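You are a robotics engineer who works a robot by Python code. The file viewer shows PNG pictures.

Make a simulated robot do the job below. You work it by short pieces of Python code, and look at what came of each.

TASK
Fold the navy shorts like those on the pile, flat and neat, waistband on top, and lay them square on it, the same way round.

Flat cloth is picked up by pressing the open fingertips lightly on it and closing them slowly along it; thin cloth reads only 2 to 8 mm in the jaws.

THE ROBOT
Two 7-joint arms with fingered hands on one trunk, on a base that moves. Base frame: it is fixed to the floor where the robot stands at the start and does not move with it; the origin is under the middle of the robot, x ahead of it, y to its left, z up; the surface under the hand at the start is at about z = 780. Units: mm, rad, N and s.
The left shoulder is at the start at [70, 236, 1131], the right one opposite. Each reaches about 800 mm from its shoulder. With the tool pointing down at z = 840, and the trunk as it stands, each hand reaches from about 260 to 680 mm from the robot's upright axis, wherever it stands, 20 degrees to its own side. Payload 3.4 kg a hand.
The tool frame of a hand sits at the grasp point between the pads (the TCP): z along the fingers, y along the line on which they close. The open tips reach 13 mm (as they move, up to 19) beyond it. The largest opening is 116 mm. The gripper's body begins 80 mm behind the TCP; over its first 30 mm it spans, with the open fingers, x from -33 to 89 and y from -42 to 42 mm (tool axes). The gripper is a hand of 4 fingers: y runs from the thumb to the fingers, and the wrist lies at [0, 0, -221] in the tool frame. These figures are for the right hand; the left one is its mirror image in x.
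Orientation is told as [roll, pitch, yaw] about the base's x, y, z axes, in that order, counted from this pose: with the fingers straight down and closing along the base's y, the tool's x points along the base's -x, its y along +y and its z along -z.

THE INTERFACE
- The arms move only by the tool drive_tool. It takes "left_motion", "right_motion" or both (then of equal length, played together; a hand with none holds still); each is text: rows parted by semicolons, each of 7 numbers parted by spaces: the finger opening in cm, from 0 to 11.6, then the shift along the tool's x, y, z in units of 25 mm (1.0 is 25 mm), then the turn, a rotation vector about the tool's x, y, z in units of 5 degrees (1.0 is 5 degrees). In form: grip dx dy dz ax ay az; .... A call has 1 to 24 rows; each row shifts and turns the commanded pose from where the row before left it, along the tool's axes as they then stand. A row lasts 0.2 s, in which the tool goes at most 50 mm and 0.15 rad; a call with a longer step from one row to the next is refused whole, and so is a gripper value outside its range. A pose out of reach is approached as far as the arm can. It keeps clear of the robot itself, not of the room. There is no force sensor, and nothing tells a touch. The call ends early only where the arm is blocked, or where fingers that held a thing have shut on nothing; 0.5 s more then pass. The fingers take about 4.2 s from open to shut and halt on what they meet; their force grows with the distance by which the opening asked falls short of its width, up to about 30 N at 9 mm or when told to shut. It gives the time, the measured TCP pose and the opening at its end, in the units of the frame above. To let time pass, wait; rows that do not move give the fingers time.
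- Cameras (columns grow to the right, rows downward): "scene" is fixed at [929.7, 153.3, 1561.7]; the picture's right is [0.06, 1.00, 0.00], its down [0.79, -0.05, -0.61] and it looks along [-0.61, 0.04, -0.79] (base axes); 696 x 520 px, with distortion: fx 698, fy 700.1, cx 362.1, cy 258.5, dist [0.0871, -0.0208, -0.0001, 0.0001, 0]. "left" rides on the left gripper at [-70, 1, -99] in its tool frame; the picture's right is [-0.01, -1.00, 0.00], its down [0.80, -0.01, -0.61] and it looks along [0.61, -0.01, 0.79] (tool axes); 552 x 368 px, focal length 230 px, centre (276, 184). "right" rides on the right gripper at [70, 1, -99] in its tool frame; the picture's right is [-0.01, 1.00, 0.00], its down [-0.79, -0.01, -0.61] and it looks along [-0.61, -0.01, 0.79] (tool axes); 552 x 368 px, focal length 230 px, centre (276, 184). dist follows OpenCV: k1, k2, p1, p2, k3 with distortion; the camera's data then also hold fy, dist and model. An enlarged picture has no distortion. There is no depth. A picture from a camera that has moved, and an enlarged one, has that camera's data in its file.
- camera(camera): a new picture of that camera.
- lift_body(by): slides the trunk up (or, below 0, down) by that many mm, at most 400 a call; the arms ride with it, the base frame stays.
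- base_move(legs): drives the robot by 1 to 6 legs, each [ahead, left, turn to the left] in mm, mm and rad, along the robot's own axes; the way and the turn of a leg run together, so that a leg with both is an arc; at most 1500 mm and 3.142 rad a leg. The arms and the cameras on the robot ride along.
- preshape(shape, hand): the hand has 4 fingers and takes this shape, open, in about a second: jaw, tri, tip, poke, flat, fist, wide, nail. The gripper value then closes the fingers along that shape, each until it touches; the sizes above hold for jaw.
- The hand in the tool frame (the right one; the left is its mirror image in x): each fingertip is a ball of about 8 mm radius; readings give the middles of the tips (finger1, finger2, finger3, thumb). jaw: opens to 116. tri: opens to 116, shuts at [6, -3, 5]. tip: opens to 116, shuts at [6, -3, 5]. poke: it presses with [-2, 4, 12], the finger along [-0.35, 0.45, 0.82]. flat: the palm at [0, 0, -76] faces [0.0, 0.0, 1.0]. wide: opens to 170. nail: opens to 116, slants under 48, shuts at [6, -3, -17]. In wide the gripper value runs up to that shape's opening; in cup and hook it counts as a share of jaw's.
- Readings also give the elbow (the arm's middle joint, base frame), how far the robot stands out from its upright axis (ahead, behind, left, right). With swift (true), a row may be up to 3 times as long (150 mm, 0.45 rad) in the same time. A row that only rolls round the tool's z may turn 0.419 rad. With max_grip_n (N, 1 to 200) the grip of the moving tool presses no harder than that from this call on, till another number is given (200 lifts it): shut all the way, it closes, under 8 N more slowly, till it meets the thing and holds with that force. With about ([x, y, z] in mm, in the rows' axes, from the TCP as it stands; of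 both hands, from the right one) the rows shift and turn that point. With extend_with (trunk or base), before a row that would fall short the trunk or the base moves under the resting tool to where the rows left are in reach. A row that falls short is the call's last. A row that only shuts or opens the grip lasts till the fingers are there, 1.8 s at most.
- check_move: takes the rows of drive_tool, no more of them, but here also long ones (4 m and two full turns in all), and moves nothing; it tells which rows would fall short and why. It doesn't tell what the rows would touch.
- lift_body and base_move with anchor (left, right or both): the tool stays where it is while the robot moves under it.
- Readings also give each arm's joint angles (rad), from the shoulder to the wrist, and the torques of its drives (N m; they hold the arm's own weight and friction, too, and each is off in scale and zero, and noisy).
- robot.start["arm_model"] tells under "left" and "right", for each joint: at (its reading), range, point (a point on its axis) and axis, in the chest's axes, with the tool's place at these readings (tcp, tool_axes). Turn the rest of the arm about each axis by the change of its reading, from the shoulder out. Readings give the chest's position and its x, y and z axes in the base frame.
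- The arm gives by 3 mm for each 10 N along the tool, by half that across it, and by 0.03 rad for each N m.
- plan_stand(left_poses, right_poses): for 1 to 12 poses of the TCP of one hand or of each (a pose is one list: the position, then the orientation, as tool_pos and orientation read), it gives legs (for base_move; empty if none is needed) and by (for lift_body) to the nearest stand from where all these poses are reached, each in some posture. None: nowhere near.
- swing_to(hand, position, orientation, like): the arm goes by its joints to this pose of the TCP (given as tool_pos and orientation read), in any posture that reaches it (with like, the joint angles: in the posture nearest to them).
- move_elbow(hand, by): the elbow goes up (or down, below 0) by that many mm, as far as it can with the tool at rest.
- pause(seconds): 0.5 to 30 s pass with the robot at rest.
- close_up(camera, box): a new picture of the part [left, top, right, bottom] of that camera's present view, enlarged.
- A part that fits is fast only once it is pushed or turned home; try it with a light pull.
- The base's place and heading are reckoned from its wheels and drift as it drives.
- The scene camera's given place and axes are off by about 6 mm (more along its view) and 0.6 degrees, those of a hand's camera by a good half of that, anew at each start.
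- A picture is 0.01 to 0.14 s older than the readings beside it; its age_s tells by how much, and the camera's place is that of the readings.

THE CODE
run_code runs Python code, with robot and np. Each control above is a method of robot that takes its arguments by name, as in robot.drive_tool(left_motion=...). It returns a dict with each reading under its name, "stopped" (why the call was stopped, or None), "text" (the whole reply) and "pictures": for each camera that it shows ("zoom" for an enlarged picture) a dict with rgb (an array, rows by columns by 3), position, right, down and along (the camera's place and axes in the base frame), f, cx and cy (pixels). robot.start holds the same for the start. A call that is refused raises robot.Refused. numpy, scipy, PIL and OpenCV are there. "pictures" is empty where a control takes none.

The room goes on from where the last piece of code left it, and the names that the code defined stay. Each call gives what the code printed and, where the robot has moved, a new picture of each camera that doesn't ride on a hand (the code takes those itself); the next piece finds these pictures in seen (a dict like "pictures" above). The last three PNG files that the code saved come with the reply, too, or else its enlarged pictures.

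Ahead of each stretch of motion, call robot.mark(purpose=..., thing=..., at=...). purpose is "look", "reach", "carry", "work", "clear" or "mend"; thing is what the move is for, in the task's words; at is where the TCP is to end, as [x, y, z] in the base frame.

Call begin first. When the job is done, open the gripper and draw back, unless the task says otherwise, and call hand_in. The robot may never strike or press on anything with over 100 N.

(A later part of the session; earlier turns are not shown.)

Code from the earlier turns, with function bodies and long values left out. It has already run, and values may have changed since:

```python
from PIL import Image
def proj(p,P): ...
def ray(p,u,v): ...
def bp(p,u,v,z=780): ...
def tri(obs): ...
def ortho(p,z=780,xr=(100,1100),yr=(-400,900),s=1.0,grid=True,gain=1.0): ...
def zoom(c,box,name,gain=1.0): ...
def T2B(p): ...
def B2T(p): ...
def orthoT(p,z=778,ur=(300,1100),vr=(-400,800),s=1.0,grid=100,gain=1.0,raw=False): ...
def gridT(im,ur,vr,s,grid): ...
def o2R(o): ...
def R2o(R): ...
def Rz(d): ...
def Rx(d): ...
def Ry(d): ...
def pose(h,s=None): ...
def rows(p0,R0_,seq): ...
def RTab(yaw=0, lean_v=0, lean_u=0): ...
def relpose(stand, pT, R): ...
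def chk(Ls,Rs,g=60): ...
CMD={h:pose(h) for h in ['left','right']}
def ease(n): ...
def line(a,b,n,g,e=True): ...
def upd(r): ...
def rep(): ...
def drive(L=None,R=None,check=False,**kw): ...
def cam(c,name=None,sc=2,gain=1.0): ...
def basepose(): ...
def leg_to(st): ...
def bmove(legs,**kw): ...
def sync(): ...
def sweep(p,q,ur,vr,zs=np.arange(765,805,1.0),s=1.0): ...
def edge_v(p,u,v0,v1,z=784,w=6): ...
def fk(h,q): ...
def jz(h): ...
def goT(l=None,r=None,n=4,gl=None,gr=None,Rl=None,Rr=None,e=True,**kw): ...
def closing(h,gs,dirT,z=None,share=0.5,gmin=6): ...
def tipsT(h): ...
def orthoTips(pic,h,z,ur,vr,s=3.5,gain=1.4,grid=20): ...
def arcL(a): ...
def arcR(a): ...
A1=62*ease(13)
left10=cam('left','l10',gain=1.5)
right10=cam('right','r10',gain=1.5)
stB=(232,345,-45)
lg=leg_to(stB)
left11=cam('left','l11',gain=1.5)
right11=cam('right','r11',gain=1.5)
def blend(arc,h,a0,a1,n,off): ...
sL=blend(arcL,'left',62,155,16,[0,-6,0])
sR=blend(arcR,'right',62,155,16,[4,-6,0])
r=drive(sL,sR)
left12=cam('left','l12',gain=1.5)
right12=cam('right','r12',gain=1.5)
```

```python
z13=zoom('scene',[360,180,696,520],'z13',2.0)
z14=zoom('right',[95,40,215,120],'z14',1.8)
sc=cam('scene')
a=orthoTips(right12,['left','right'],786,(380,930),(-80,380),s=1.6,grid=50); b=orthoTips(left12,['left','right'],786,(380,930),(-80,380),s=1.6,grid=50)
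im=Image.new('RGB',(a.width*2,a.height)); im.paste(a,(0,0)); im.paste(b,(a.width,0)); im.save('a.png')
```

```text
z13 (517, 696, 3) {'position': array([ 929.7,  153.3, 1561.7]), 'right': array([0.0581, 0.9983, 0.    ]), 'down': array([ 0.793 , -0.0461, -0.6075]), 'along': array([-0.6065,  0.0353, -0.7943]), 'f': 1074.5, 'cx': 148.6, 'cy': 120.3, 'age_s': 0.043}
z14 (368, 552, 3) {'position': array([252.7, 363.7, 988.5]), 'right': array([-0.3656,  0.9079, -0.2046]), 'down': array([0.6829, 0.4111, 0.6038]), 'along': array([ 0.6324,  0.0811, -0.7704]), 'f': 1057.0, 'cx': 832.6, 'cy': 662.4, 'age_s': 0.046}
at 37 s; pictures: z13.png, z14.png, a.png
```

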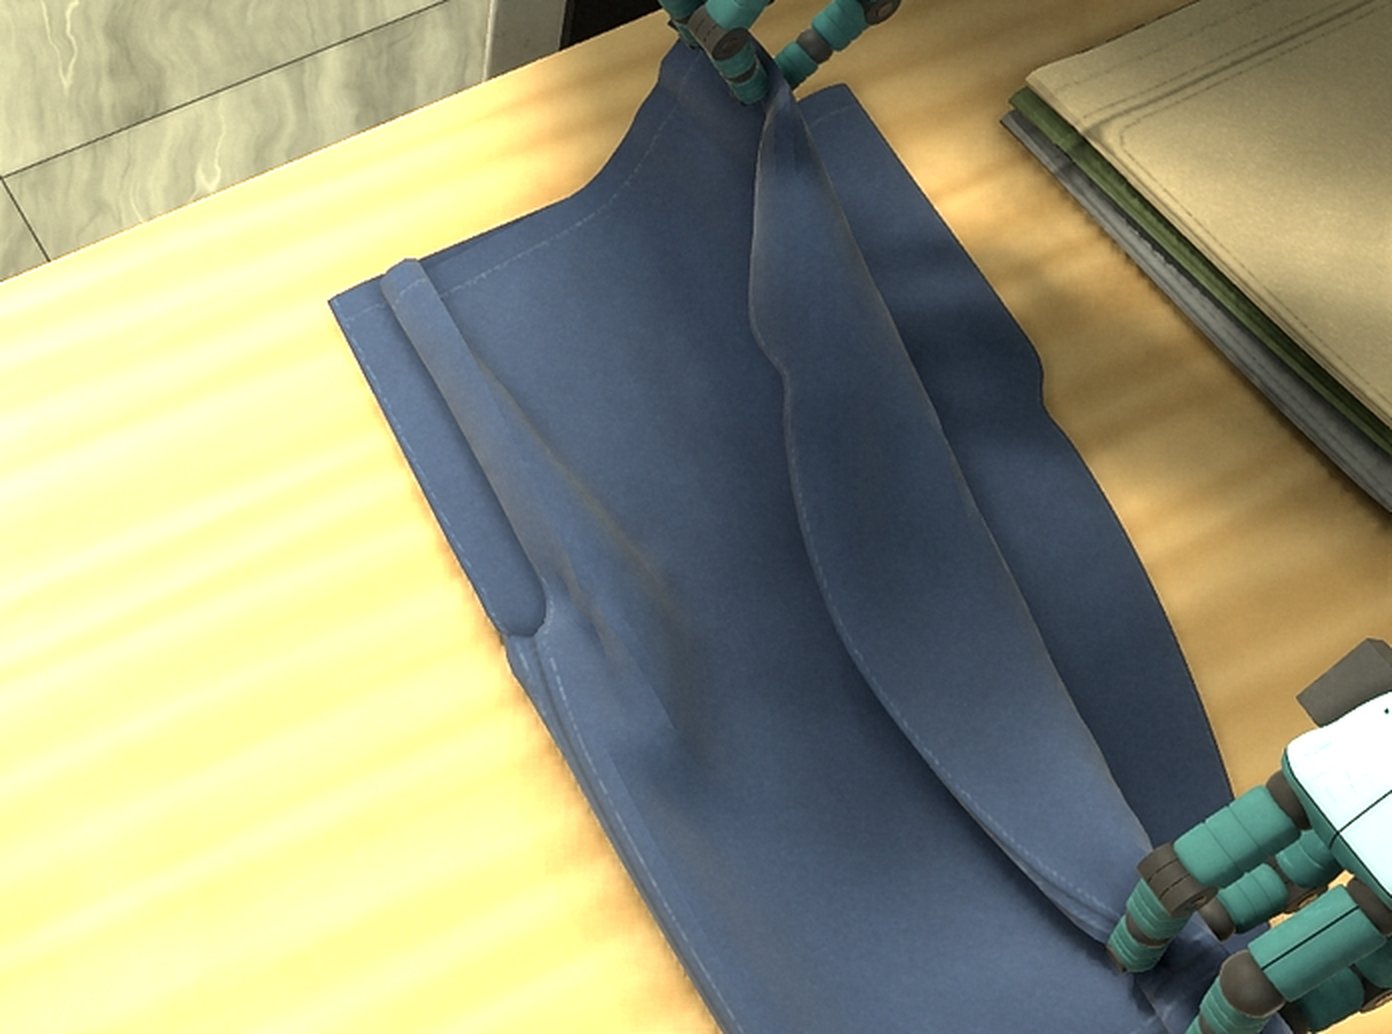

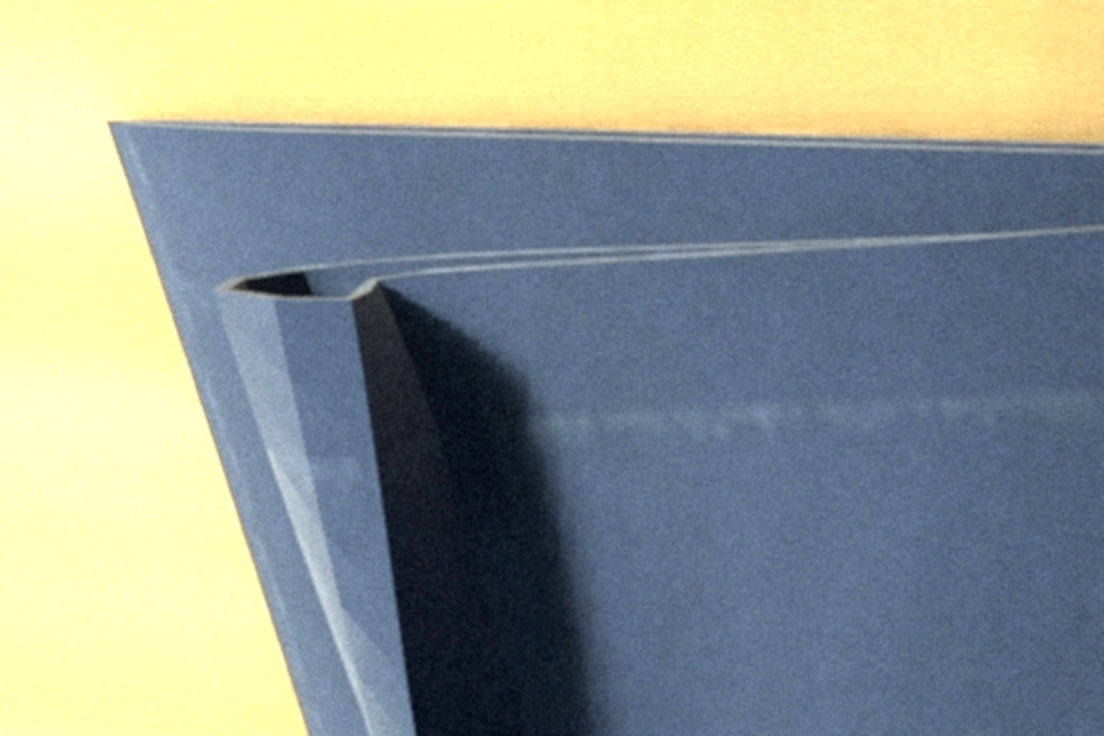

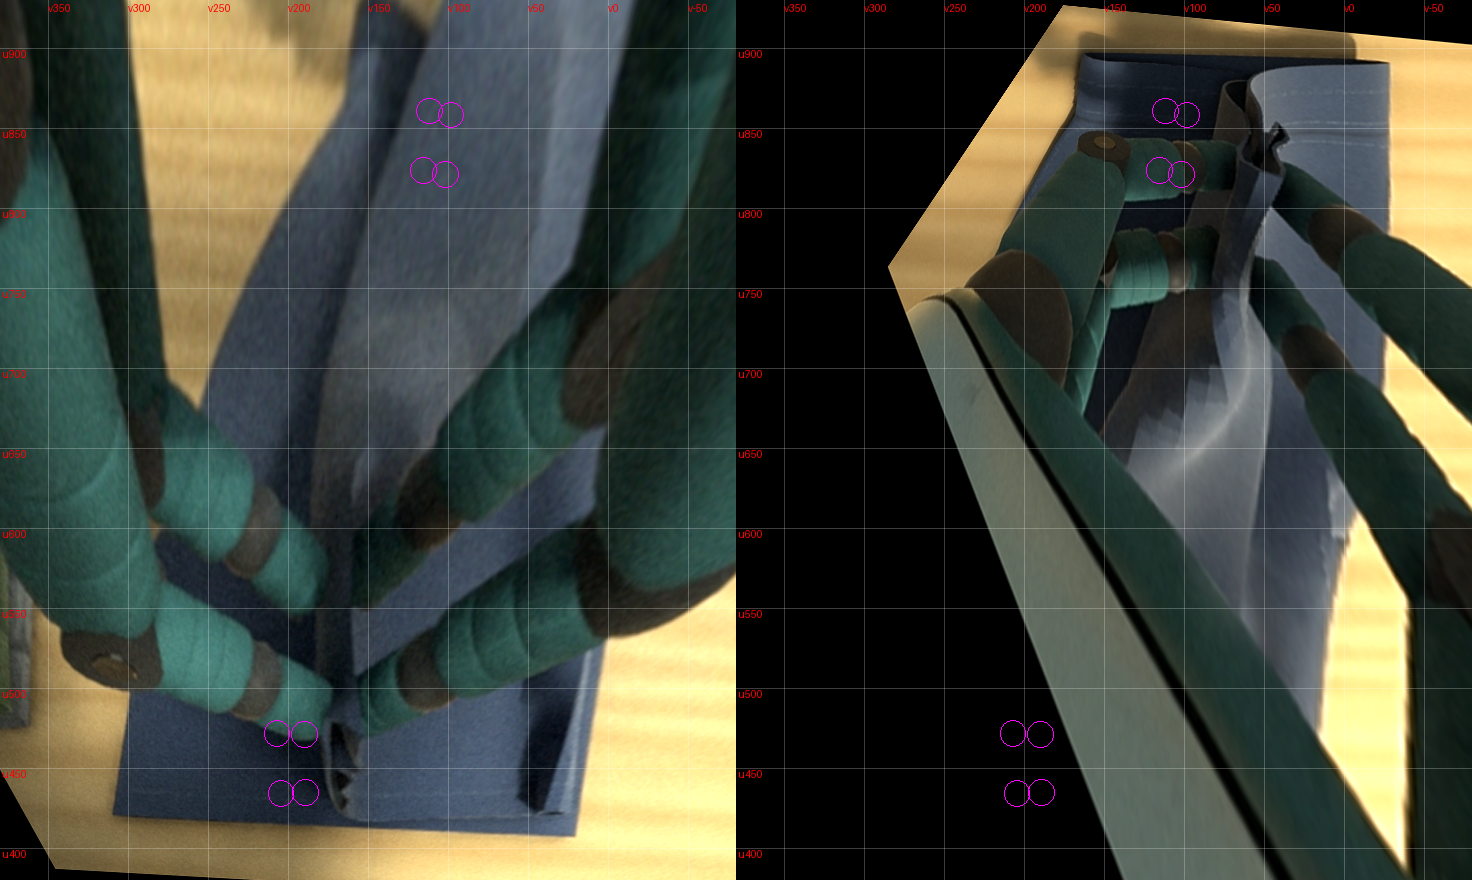

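```python
Lt=(T2B([846,116,804]),RTab(yaw=-10,lean_v=12)); Rt=(T2B([455,252,804]),RTab(yaw=-2,lean_v=10))
sL=line(CMD['left'],Lt,8,0); sR=line(CMD['right'],Rt,8,0)
print(drive(sL,sR,check=True))
robot.mark(purpose='work',thing='navy shorts, lay the right leg on the left',at=[float(x) for x in Lt[0]])
r=drive(sL,sR)
left13=cam('left','l13',gain=1.5); right13=cam('right','r13',gain=1.5)
z15=zoom('scene',[360,180,696,520],'z15',2.0)
```

```text
every row is in reach
t 39.0 stopped None base [230.4 344.7] -44.7 chest z 1136.2
left T [845.4 117.8 803.9] err [-0.6  1.8 -0.1] [ 0.03  0.06 -0.2 ] grip 11.5 tips [[-19.0, 7.8, 2.2], [18.7, 6.9, 1.9], [18.8, -10.2, 2.7], [-18.5, -9.2, 1.7]]
   q [1.663, 0.691, -2.129, 1.185, -1.204, 0.948, -0.599] tau [11.98, -1.01, 5.64, -2.4, -0.15, -0.48, 0.01] elb [ 715.  415. 1142.]
right T [455.7 252.8 804.1] err [0.7 0.8 0.1] [-0.21 -0.05  0.06] grip 16.3 tips [[18.8, 5.1, 0.0], [-18.7, 9.6, 2.0], [-18.9, -8.1, 1.0], [17.4, -10.2, 1.3]]
   q [1.662, -0.312, -1.96, 1.845, 1.499, -1.323, -0.161] tau [8.2, -0.06, 5.84, -1.14, -0.06, -0.03, 0.12] elb [ 367.   28. 1148.]
z15 (517, 696, 3) {'position': array([ 929.7,  153.3, 1561.7]), 'right': array([0.0581, 0.9983, 0.    ]), 'down': array([ 0.793 , -0.0461, -0.6075]), 'along': array([-0.6065,  0.0353, -0.7943]), 'f': 1074.5, 'cx': 148.6, 'cy': 120.3, 'age_s': 0.044}
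at 39 s; pictures: scene, l13.png, r13.png, z15.png
```

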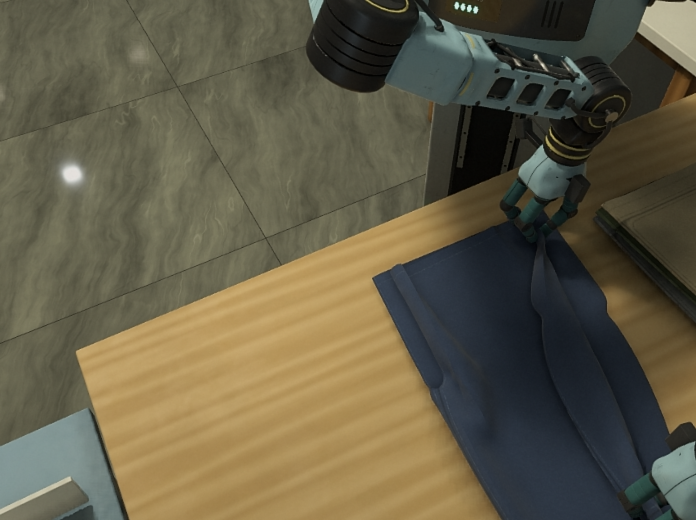

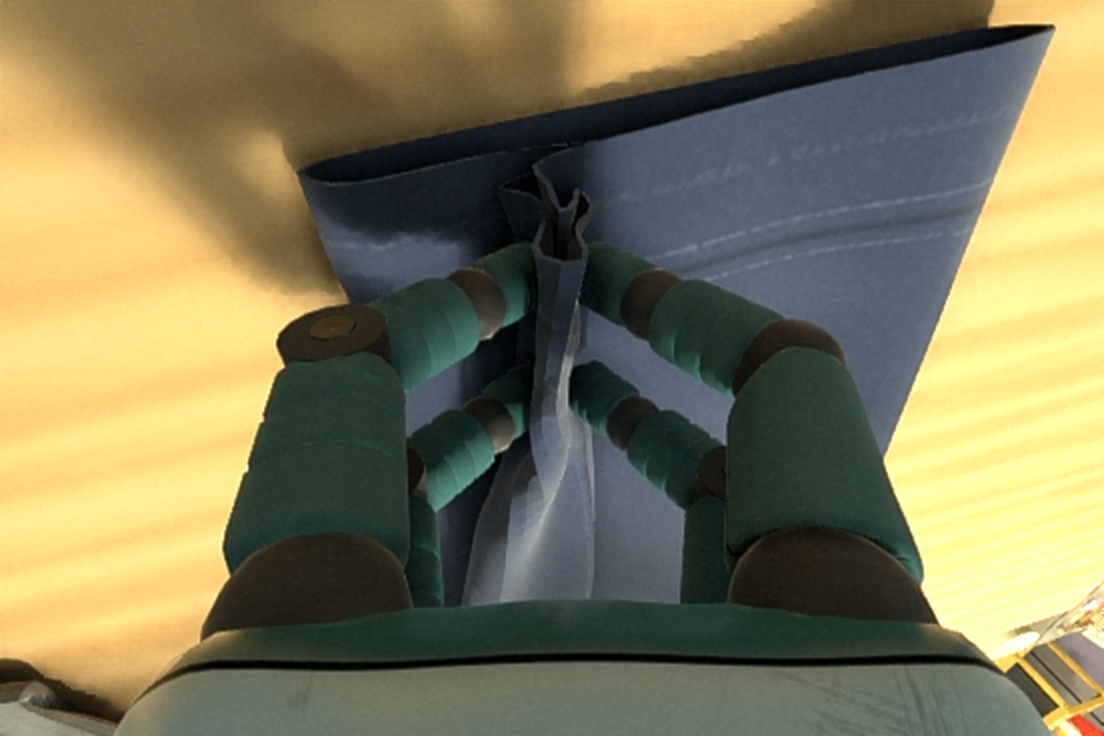

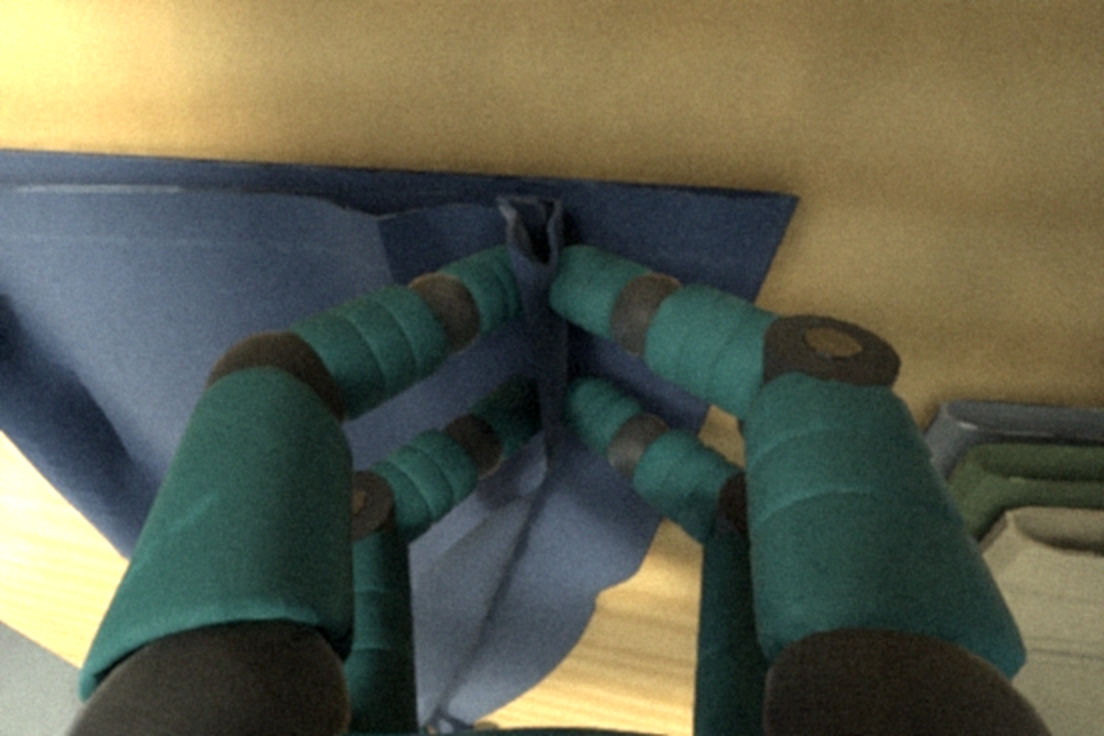

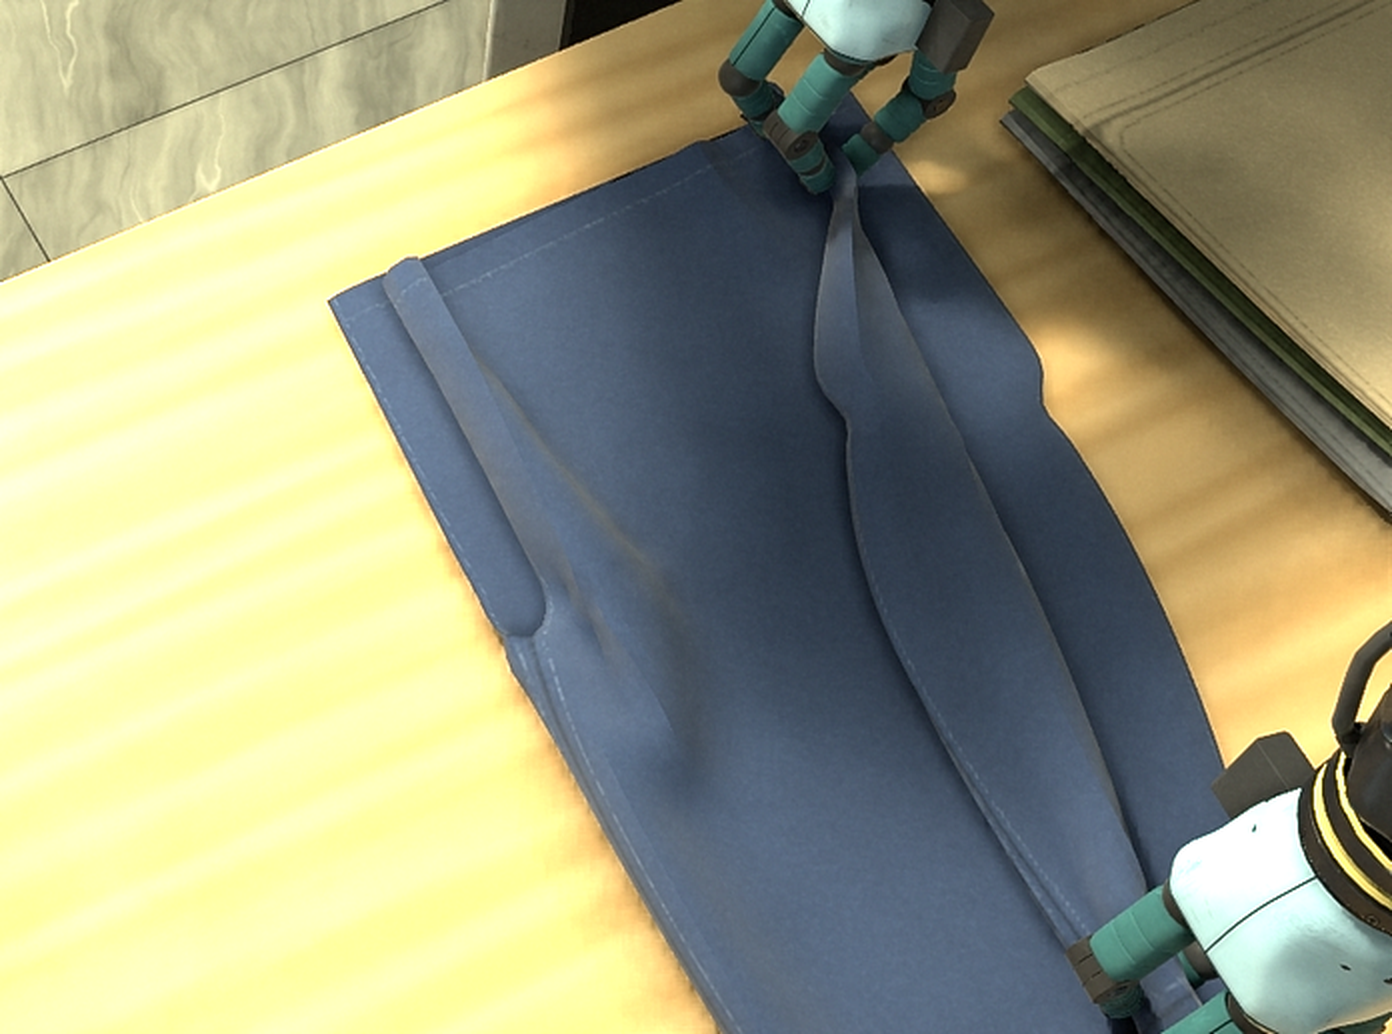

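```python
robot.mark(purpose='clear',thing='navy shorts, let go of the side edge',at=[float(x) for x in T2B([846,134,805])])
Lt=(T2B([848,134,805]),RTab(yaw=-10,lean_v=3)); Rt=(T2B([455,270,805]),RTab(yaw=-2,lean_v=3))
gs=[14,19,24,29,34,40,40]
sL=[(p,R,g) for (p,R,_),g in zip(line(CMD['left'],Lt,7,0,e=False),gs)]
sR=[(p,R,g) for (p,R,_),g in zip(line(CMD['right'],Rt,7,0,e=False),gs)]
print(drive(sL,sR,check=True))
r=drive(sL,sR)
left14=cam('left','l14',gain=1.5); right14=cam('right','r14',gain=1.5)
z16=zoom('scene',[360,180,696,520],'z16',2.0)
```

```text
every row is in reach
t 40.9 stopped None base [230.4 344.7] -44.7 chest z 1132.4
left T [847.5 135.5 804.2] err [-0.5  1.5 -0.8] [-0.26 -0.01 -0.12] grip 39.6 tips [[-18.9, 27.9, 5.1], [19.1, 27.8, 4.6], [19.3, -27.9, 4.8], [-19.1, -28.0, 5.1]]
   q [1.686, 0.627, -2.166, 1.122, -1.213, 1.093, -0.579] tau [12.83, -0.82, 5.04, -2.61, -0.08, -0.08, 0.08] elb [ 712.  397. 1144.]
right T [455.6 270.6 804.7] err [ 0.6  0.6 -0.3] [-0.21 -0.06  0.09] grip 39.6 tips [[19.3, 28.0, 4.9], [-19.2, 27.1, 5.0], [-18.8, -28.2, 4.3], [17.7, -26.9, 5.2]]
   q [1.609, -0.25, -1.916, 1.874, 1.48, -1.276, -0.185] tau [8.14, -0.36, 5.71, -1.31, -0.12, -0.02, 0.02] elb [ 361.   13. 1133.]
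z16 (517, 696, 3) {'position': array([ 929.7,  153.3, 1561.7]), 'right': array([0.0581, 0.9983, 0.    ]), 'down': array([ 0.793 , -0.0461, -0.6075]), 'along': array([-0.6065,  0.0353, -0.7943]), 'f': 1074.5, 'cx': 148.6, 'cy': 120.3, 'age_s': 0.045}
at 41 s; pictures: scene, l14.png, r14.png, z16.png
```

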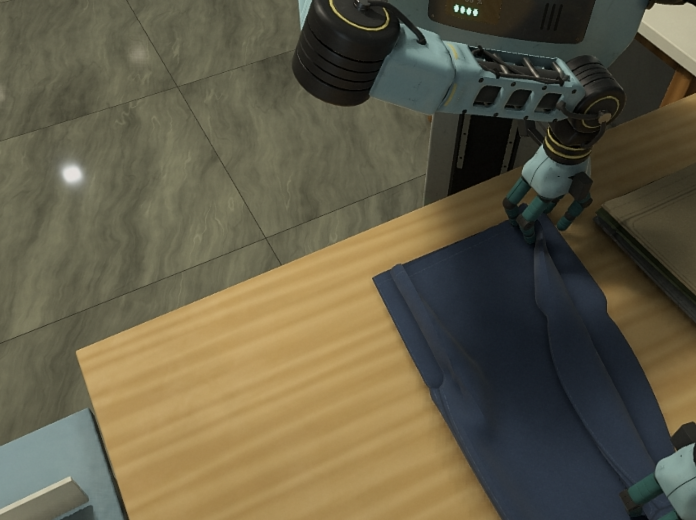

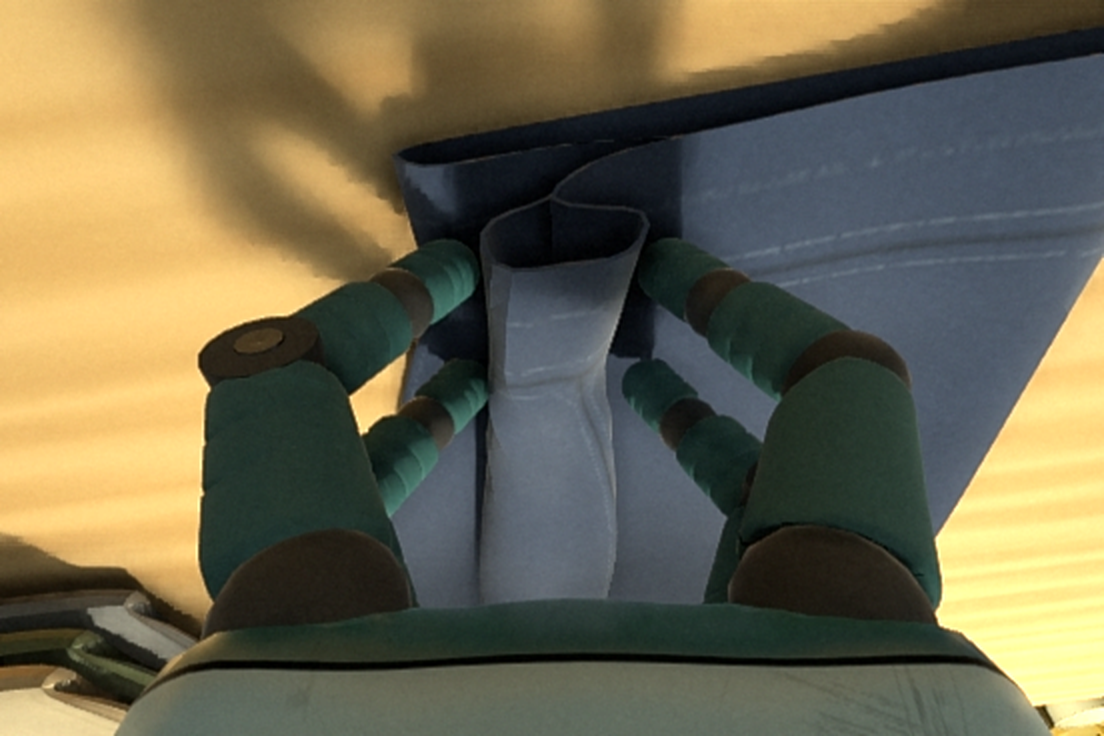

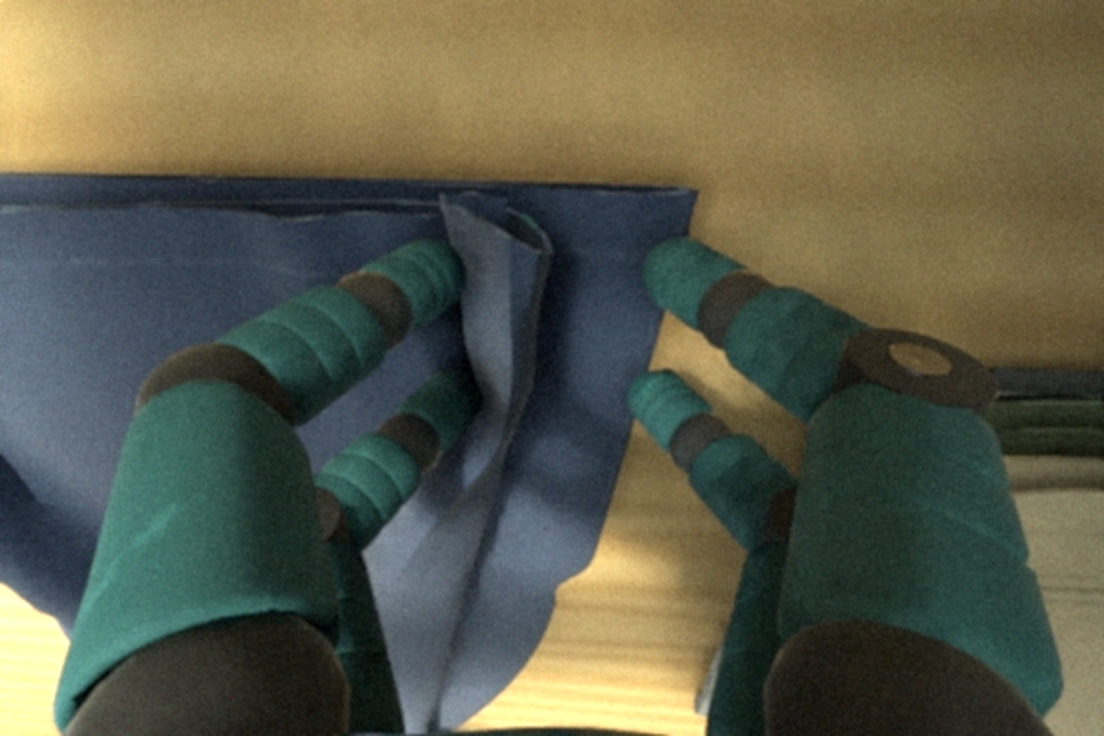

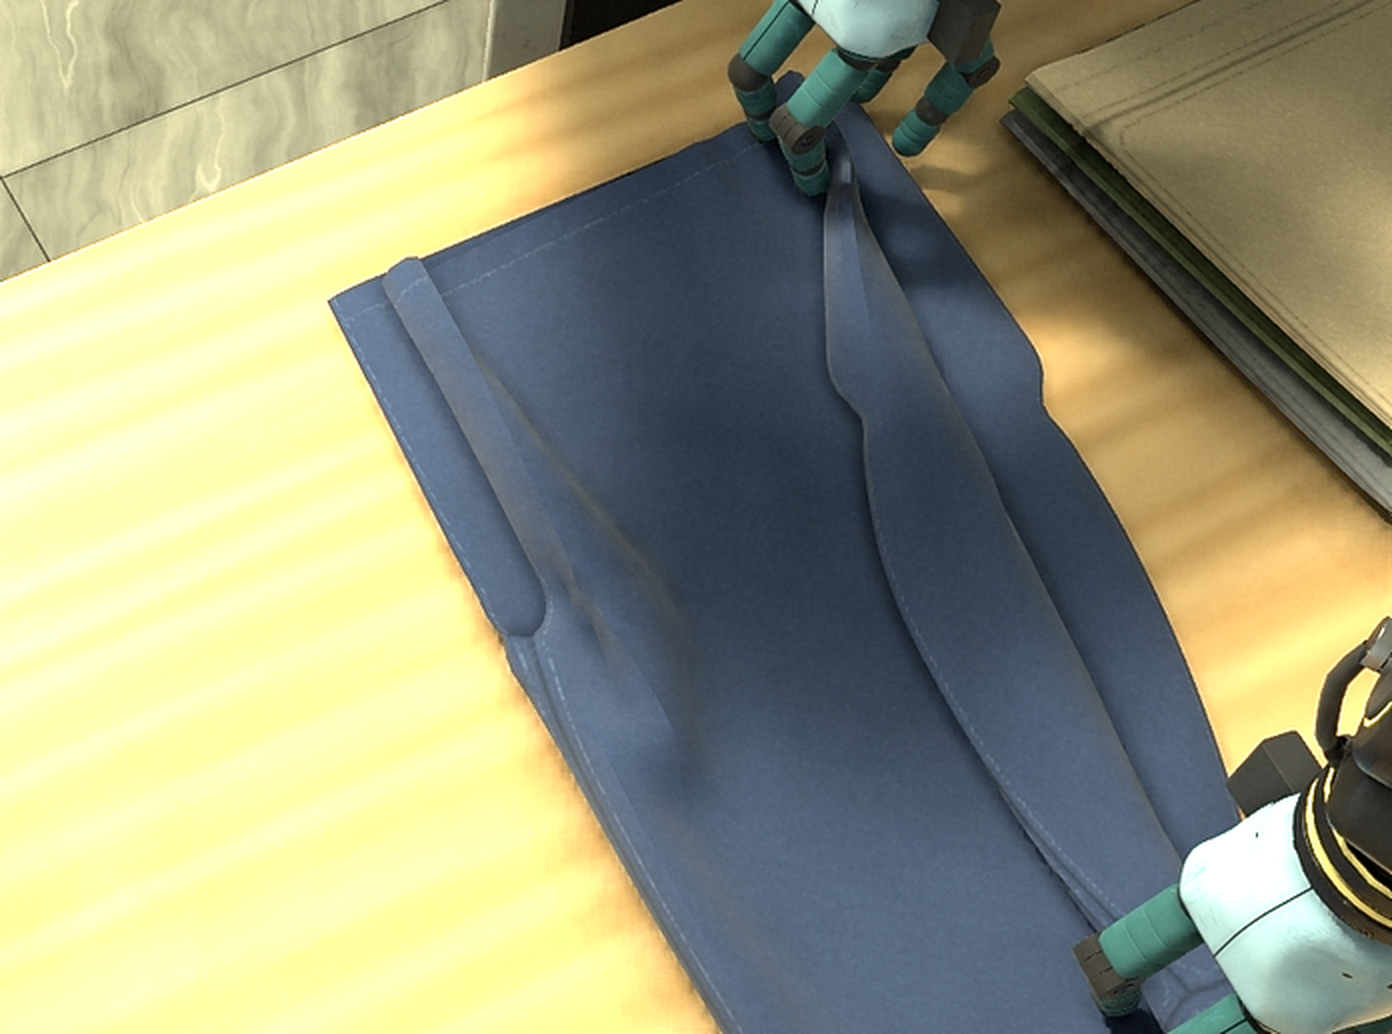

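```python
def tip_path(h,R1,p_tip1,n,tip,g,e=True):
    # move so that the given tool point runs straight while the hand turns
    p,R=CMD[h]; tip=np.array(tip,float); a=p+R@tip
    out=[]
    for q,Q,gg in line((a,R),(T2B(p_tip1),R1),n,g,e): out.append((q-Q@tip,Q,gg))
    return out
tip=[0,-28,5]
print(B2T(CMD['left'][0]+CMD['left'][1]@np.array(tip)),B2T(CMD['right'][0]+CMD['right'][1]@np.array(tip)))
sL=tip_path('left',RTab(yaw=-10,lean_v=-20),[846,166,798],10,tip,40)
sR=tip_path('right',RTab(yaw=-2,lean_v=-20),[448,298,798],10,tip,40)
print(B2T(sL[-1][0]),B2T(sR[-1][0]))
print(drive(sL,sR,check=True))
robot.mark(purpose='work',thing='navy shorts, brush the curled edge flat',at=[float(x) for x in sL[-1][0]])
r=drive(sL,sR)
left15=cam('left','l15',gain=1.5); right15=cam('right','r15',gain=1.5)
z17=zoom('scene',[360,180,696,520],'z17',2.0)
```

```text
[843.13785103 106.20149319 801.44999628] [454.02281409 241.79372671 801.47136641]
[850.86214897 190.20156348 812.12953759] [448.97718591 322.58526448 812.26919333]
every row is in reach
t 43.4 stopped None base [230.4 344.7] -44.7 chest z 1132.7
left T [850.4 191.7 811.6] err [-0.5  1.5 -0.5] [-0.01 -0.02 -0.01] grip 40.0 tips [[-18.9, 27.9, 5.1], [19.1, 27.8, 4.6], [19.3, -27.9, 4.8], [-17.6, -28.0, 4.9]]
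   q [1.648, 0.471, -2.213, 0.916, -1.272, 1.463, -0.597] tau [12.4, -0.83, 3.96, -2.9, -0.26, 0.32, 0.12] elb [ 698.  357. 1135.]
right T [449.2 323.8 811.6] err [ 0.2  1.2 -0.7] [ 0.   -0.17  0.08] grip 40.0 tips [[19.3, 28.0, 4.9], [-19.2, 27.1, 5.0], [-18.8, -28.2, 4.3], [17.7, -26.9, 5.2]]
   q [1.468, -0.082, -1.874, 1.948, 1.47, -1.005, -0.295] tau [8.75, -0.5, 6.27, 0.0, -0.11, 0.33, 0.05] elb [ 336.  -24. 1097.]
z17 (517, 696, 3) {'position': array([ 929.7,  153.3, 1561.7]), 'right': array([0.0581, 0.9983, 0.    ]), 'down': array([ 0.793 , -0.0461, -0.6075]), 'along': array([-0.6065,  0.0353, -0.7943]), 'f': 1074.5, 'cx': 148.6, 'cy': 120.3, 'age_s': 0.046}
at 43 s; pictures: scene, l15.png, r15.png, z17.png
```

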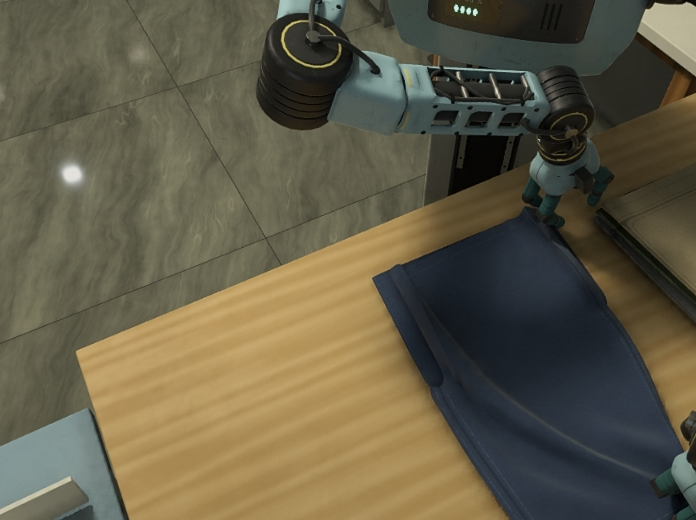

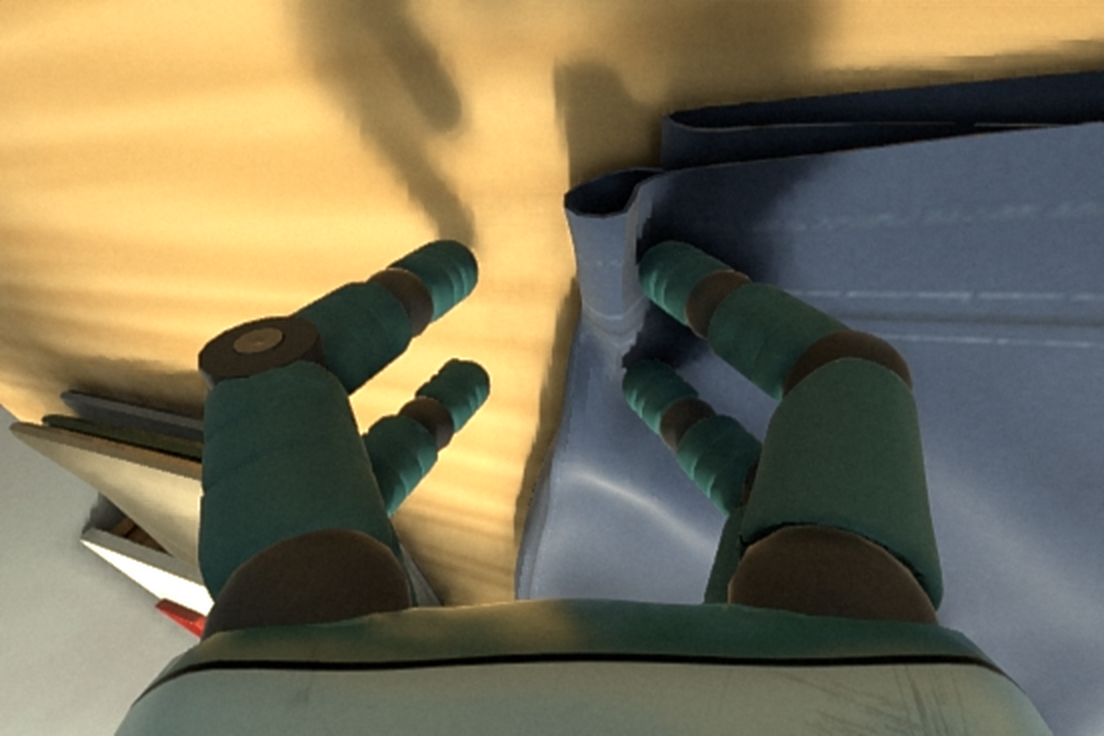

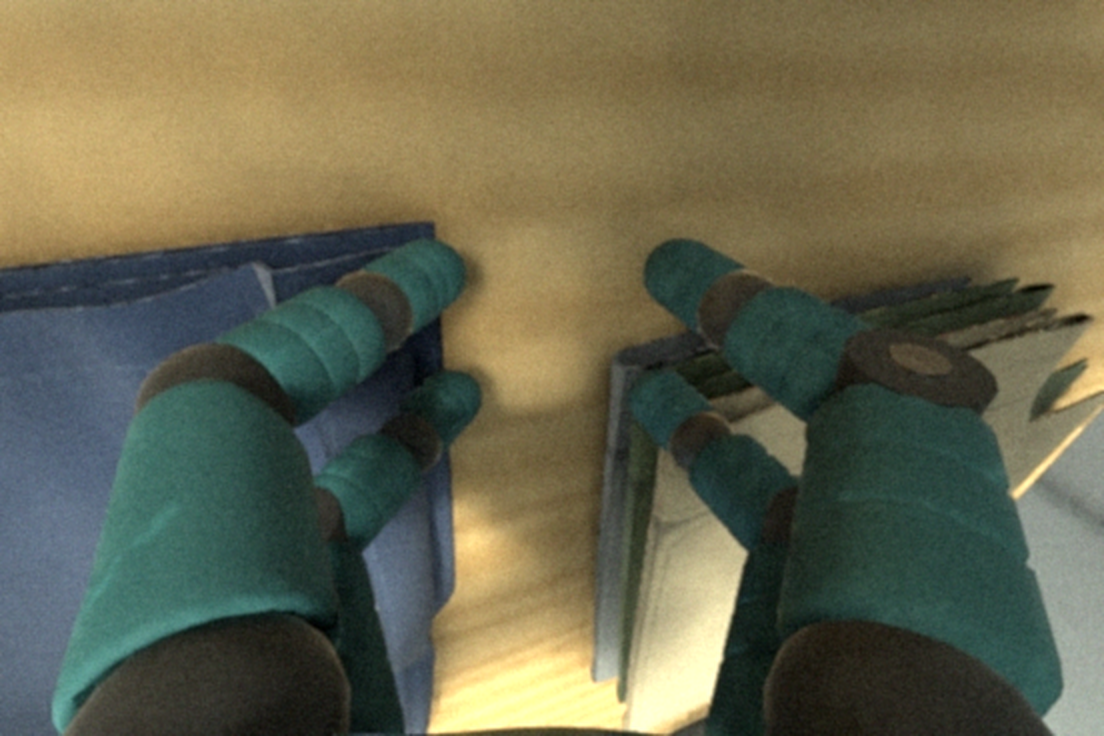

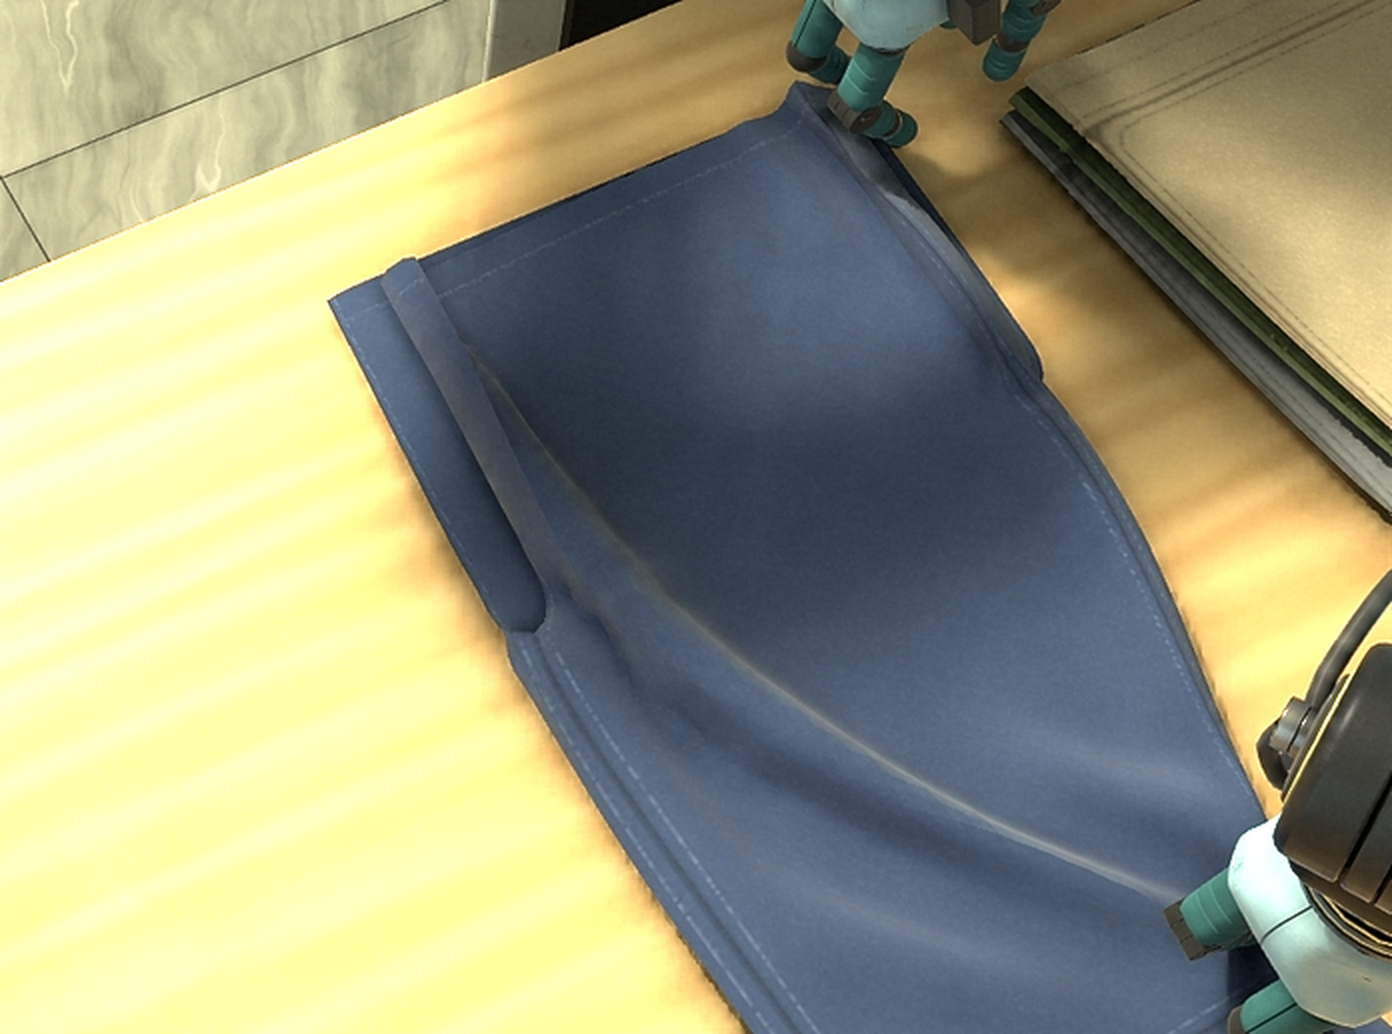

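```python
a=orthoTips(left15,['left'],790,(740,930),(-60,260),s=3.5,grid=20); a.save('a.png')
a=orthoT(z17,z=788,ur=(380,900),vr=(-80,400),s=2,grid=50,gain=2.0); a.save('b.png')
z18=zoom('left',[260,40,440,190],'z18',1.8)
```

```text
z18 (368, 552, 3) {'position': array([770.5, 522.4, 901.1]), 'right': array([ 0.2415, -0.9092, -0.3393]), 'down': array([-0.675 , -0.4085,  0.6144]), 'along': array([-0.6972,  0.0806, -0.7124]), 'f': 563.7, 'cx': 94.5, 'cy': 353.3, 'age_s': 0.043}
at 43 s; pictures: a.png, b.png, z18.png
```

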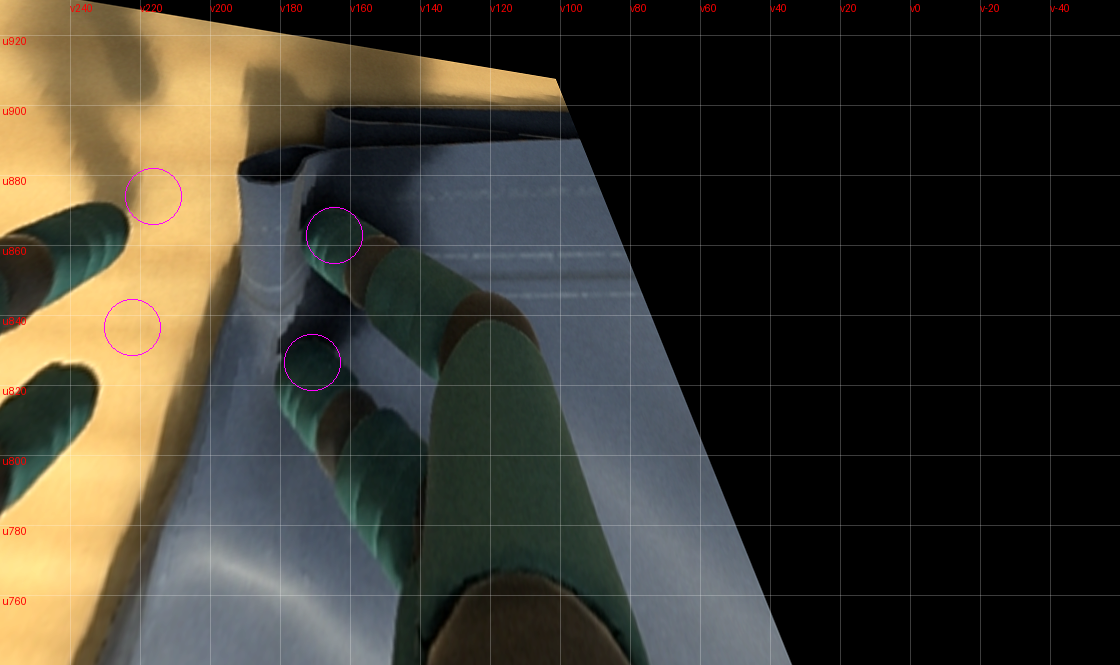

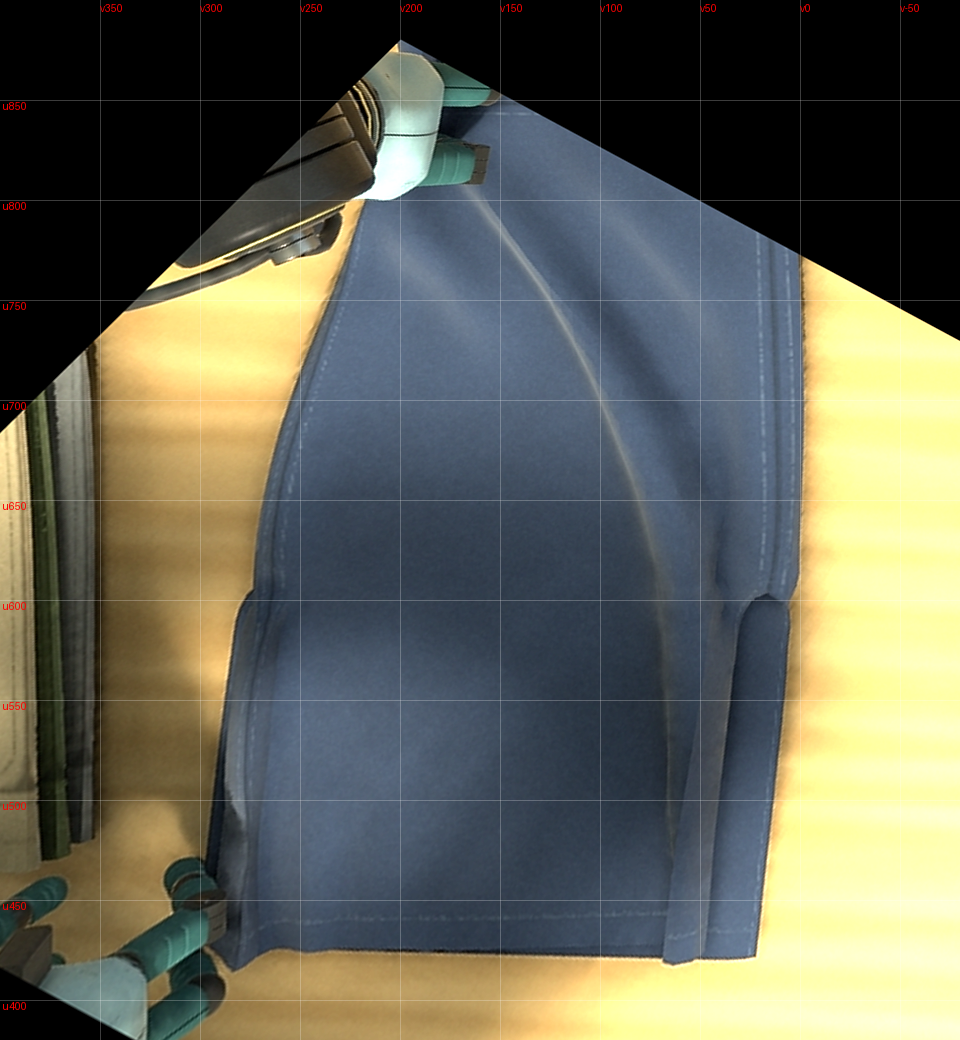

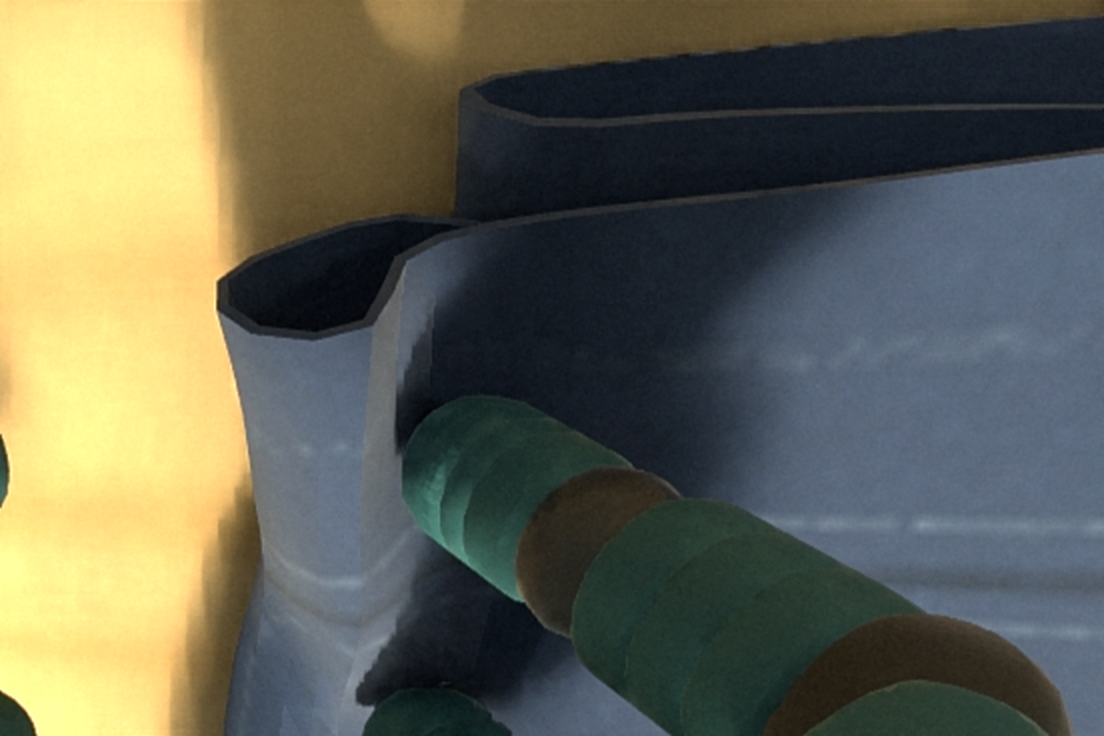

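```python
robot.mark(purpose='mend',thing='navy shorts, ease the upper waistband back',at=[float(x) for x in T2B([853,168,810])])
sL=tip_path('left',RTab(yaw=-10,lean_v=-16),[850,144,795.5],7,tip,40)
sR=line(CMD['right'],(T2B([449,318,880]),RTab(yaw=-2,lean_v=-12)),7,40)
print(drive(sL,sR,check=True))
r=drive(sL,sR)
left16=cam('left','l16',gain=1.5); right16=cam('right','r16',gain=1.5)
z19=zoom('scene',[360,180,696,520],'z19',2.0)
```

```text
right hand would fall short: row 5, 6, 7 (row 5: the arm would meet the robot's body; short by 13.0 mm and 0.035 rad; the last pose is in reach with the trunk moved by 50.0 mm; with extend_with the robot looks for a place from which the rows are in reach)
t 44.9 stopped None base [230.4 344.7] -44.7 chest z 1132.7
left T [853.4 175.2 808.2] err [-1.5  6.   0.3] [ 0.6  -0.15  0.  ] grip 40.0 tips [[-18.9, 27.9, 5.1], [19.1, 27.8, 4.6], [19.3, -27.9, 4.8], [-18.4, -27.4, 3.7]]
   q [1.627, 0.456, -2.185, 0.873, -1.264, 1.422, -0.614] tau [13.51, -0.15, 4.29, -2.15, -0.15, -0.06, 0.05] elb [ 696.  353. 1131.]
right T [449.4 320.7 852.2] err [  0.4   2.7 -27.8] [3.19 0.05 0.13] grip 40.0 tips [[19.3, 28.0, 4.9], [-19.2, 27.1, 5.0], [-18.8, -28.2, 4.3], [17.7, -26.9, 5.2]]
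   q [1.557, -0.117, -1.773, 1.972, 1.55, -1.134, -0.243] tau [8.51, -0.92, 6.3, -0.68, -0.06, 0.23, 0.05] elb [ 344.  -18. 1123.]
z19 (517, 696, 3) {'position': array([ 929.7,  153.3, 1561.7]), 'right': array([0.0581, 0.9983, 0.    ]), 'down': array([ 0.793 , -0.0461, -0.6075]), 'along': array([-0.6065,  0.0353, -0.7943]), 'f': 1074.5, 'cx': 148.6, 'cy': 120.3, 'age_s': 0.034}
at 45 s; pictures: scene, l16.png, r16.png, z19.png
```

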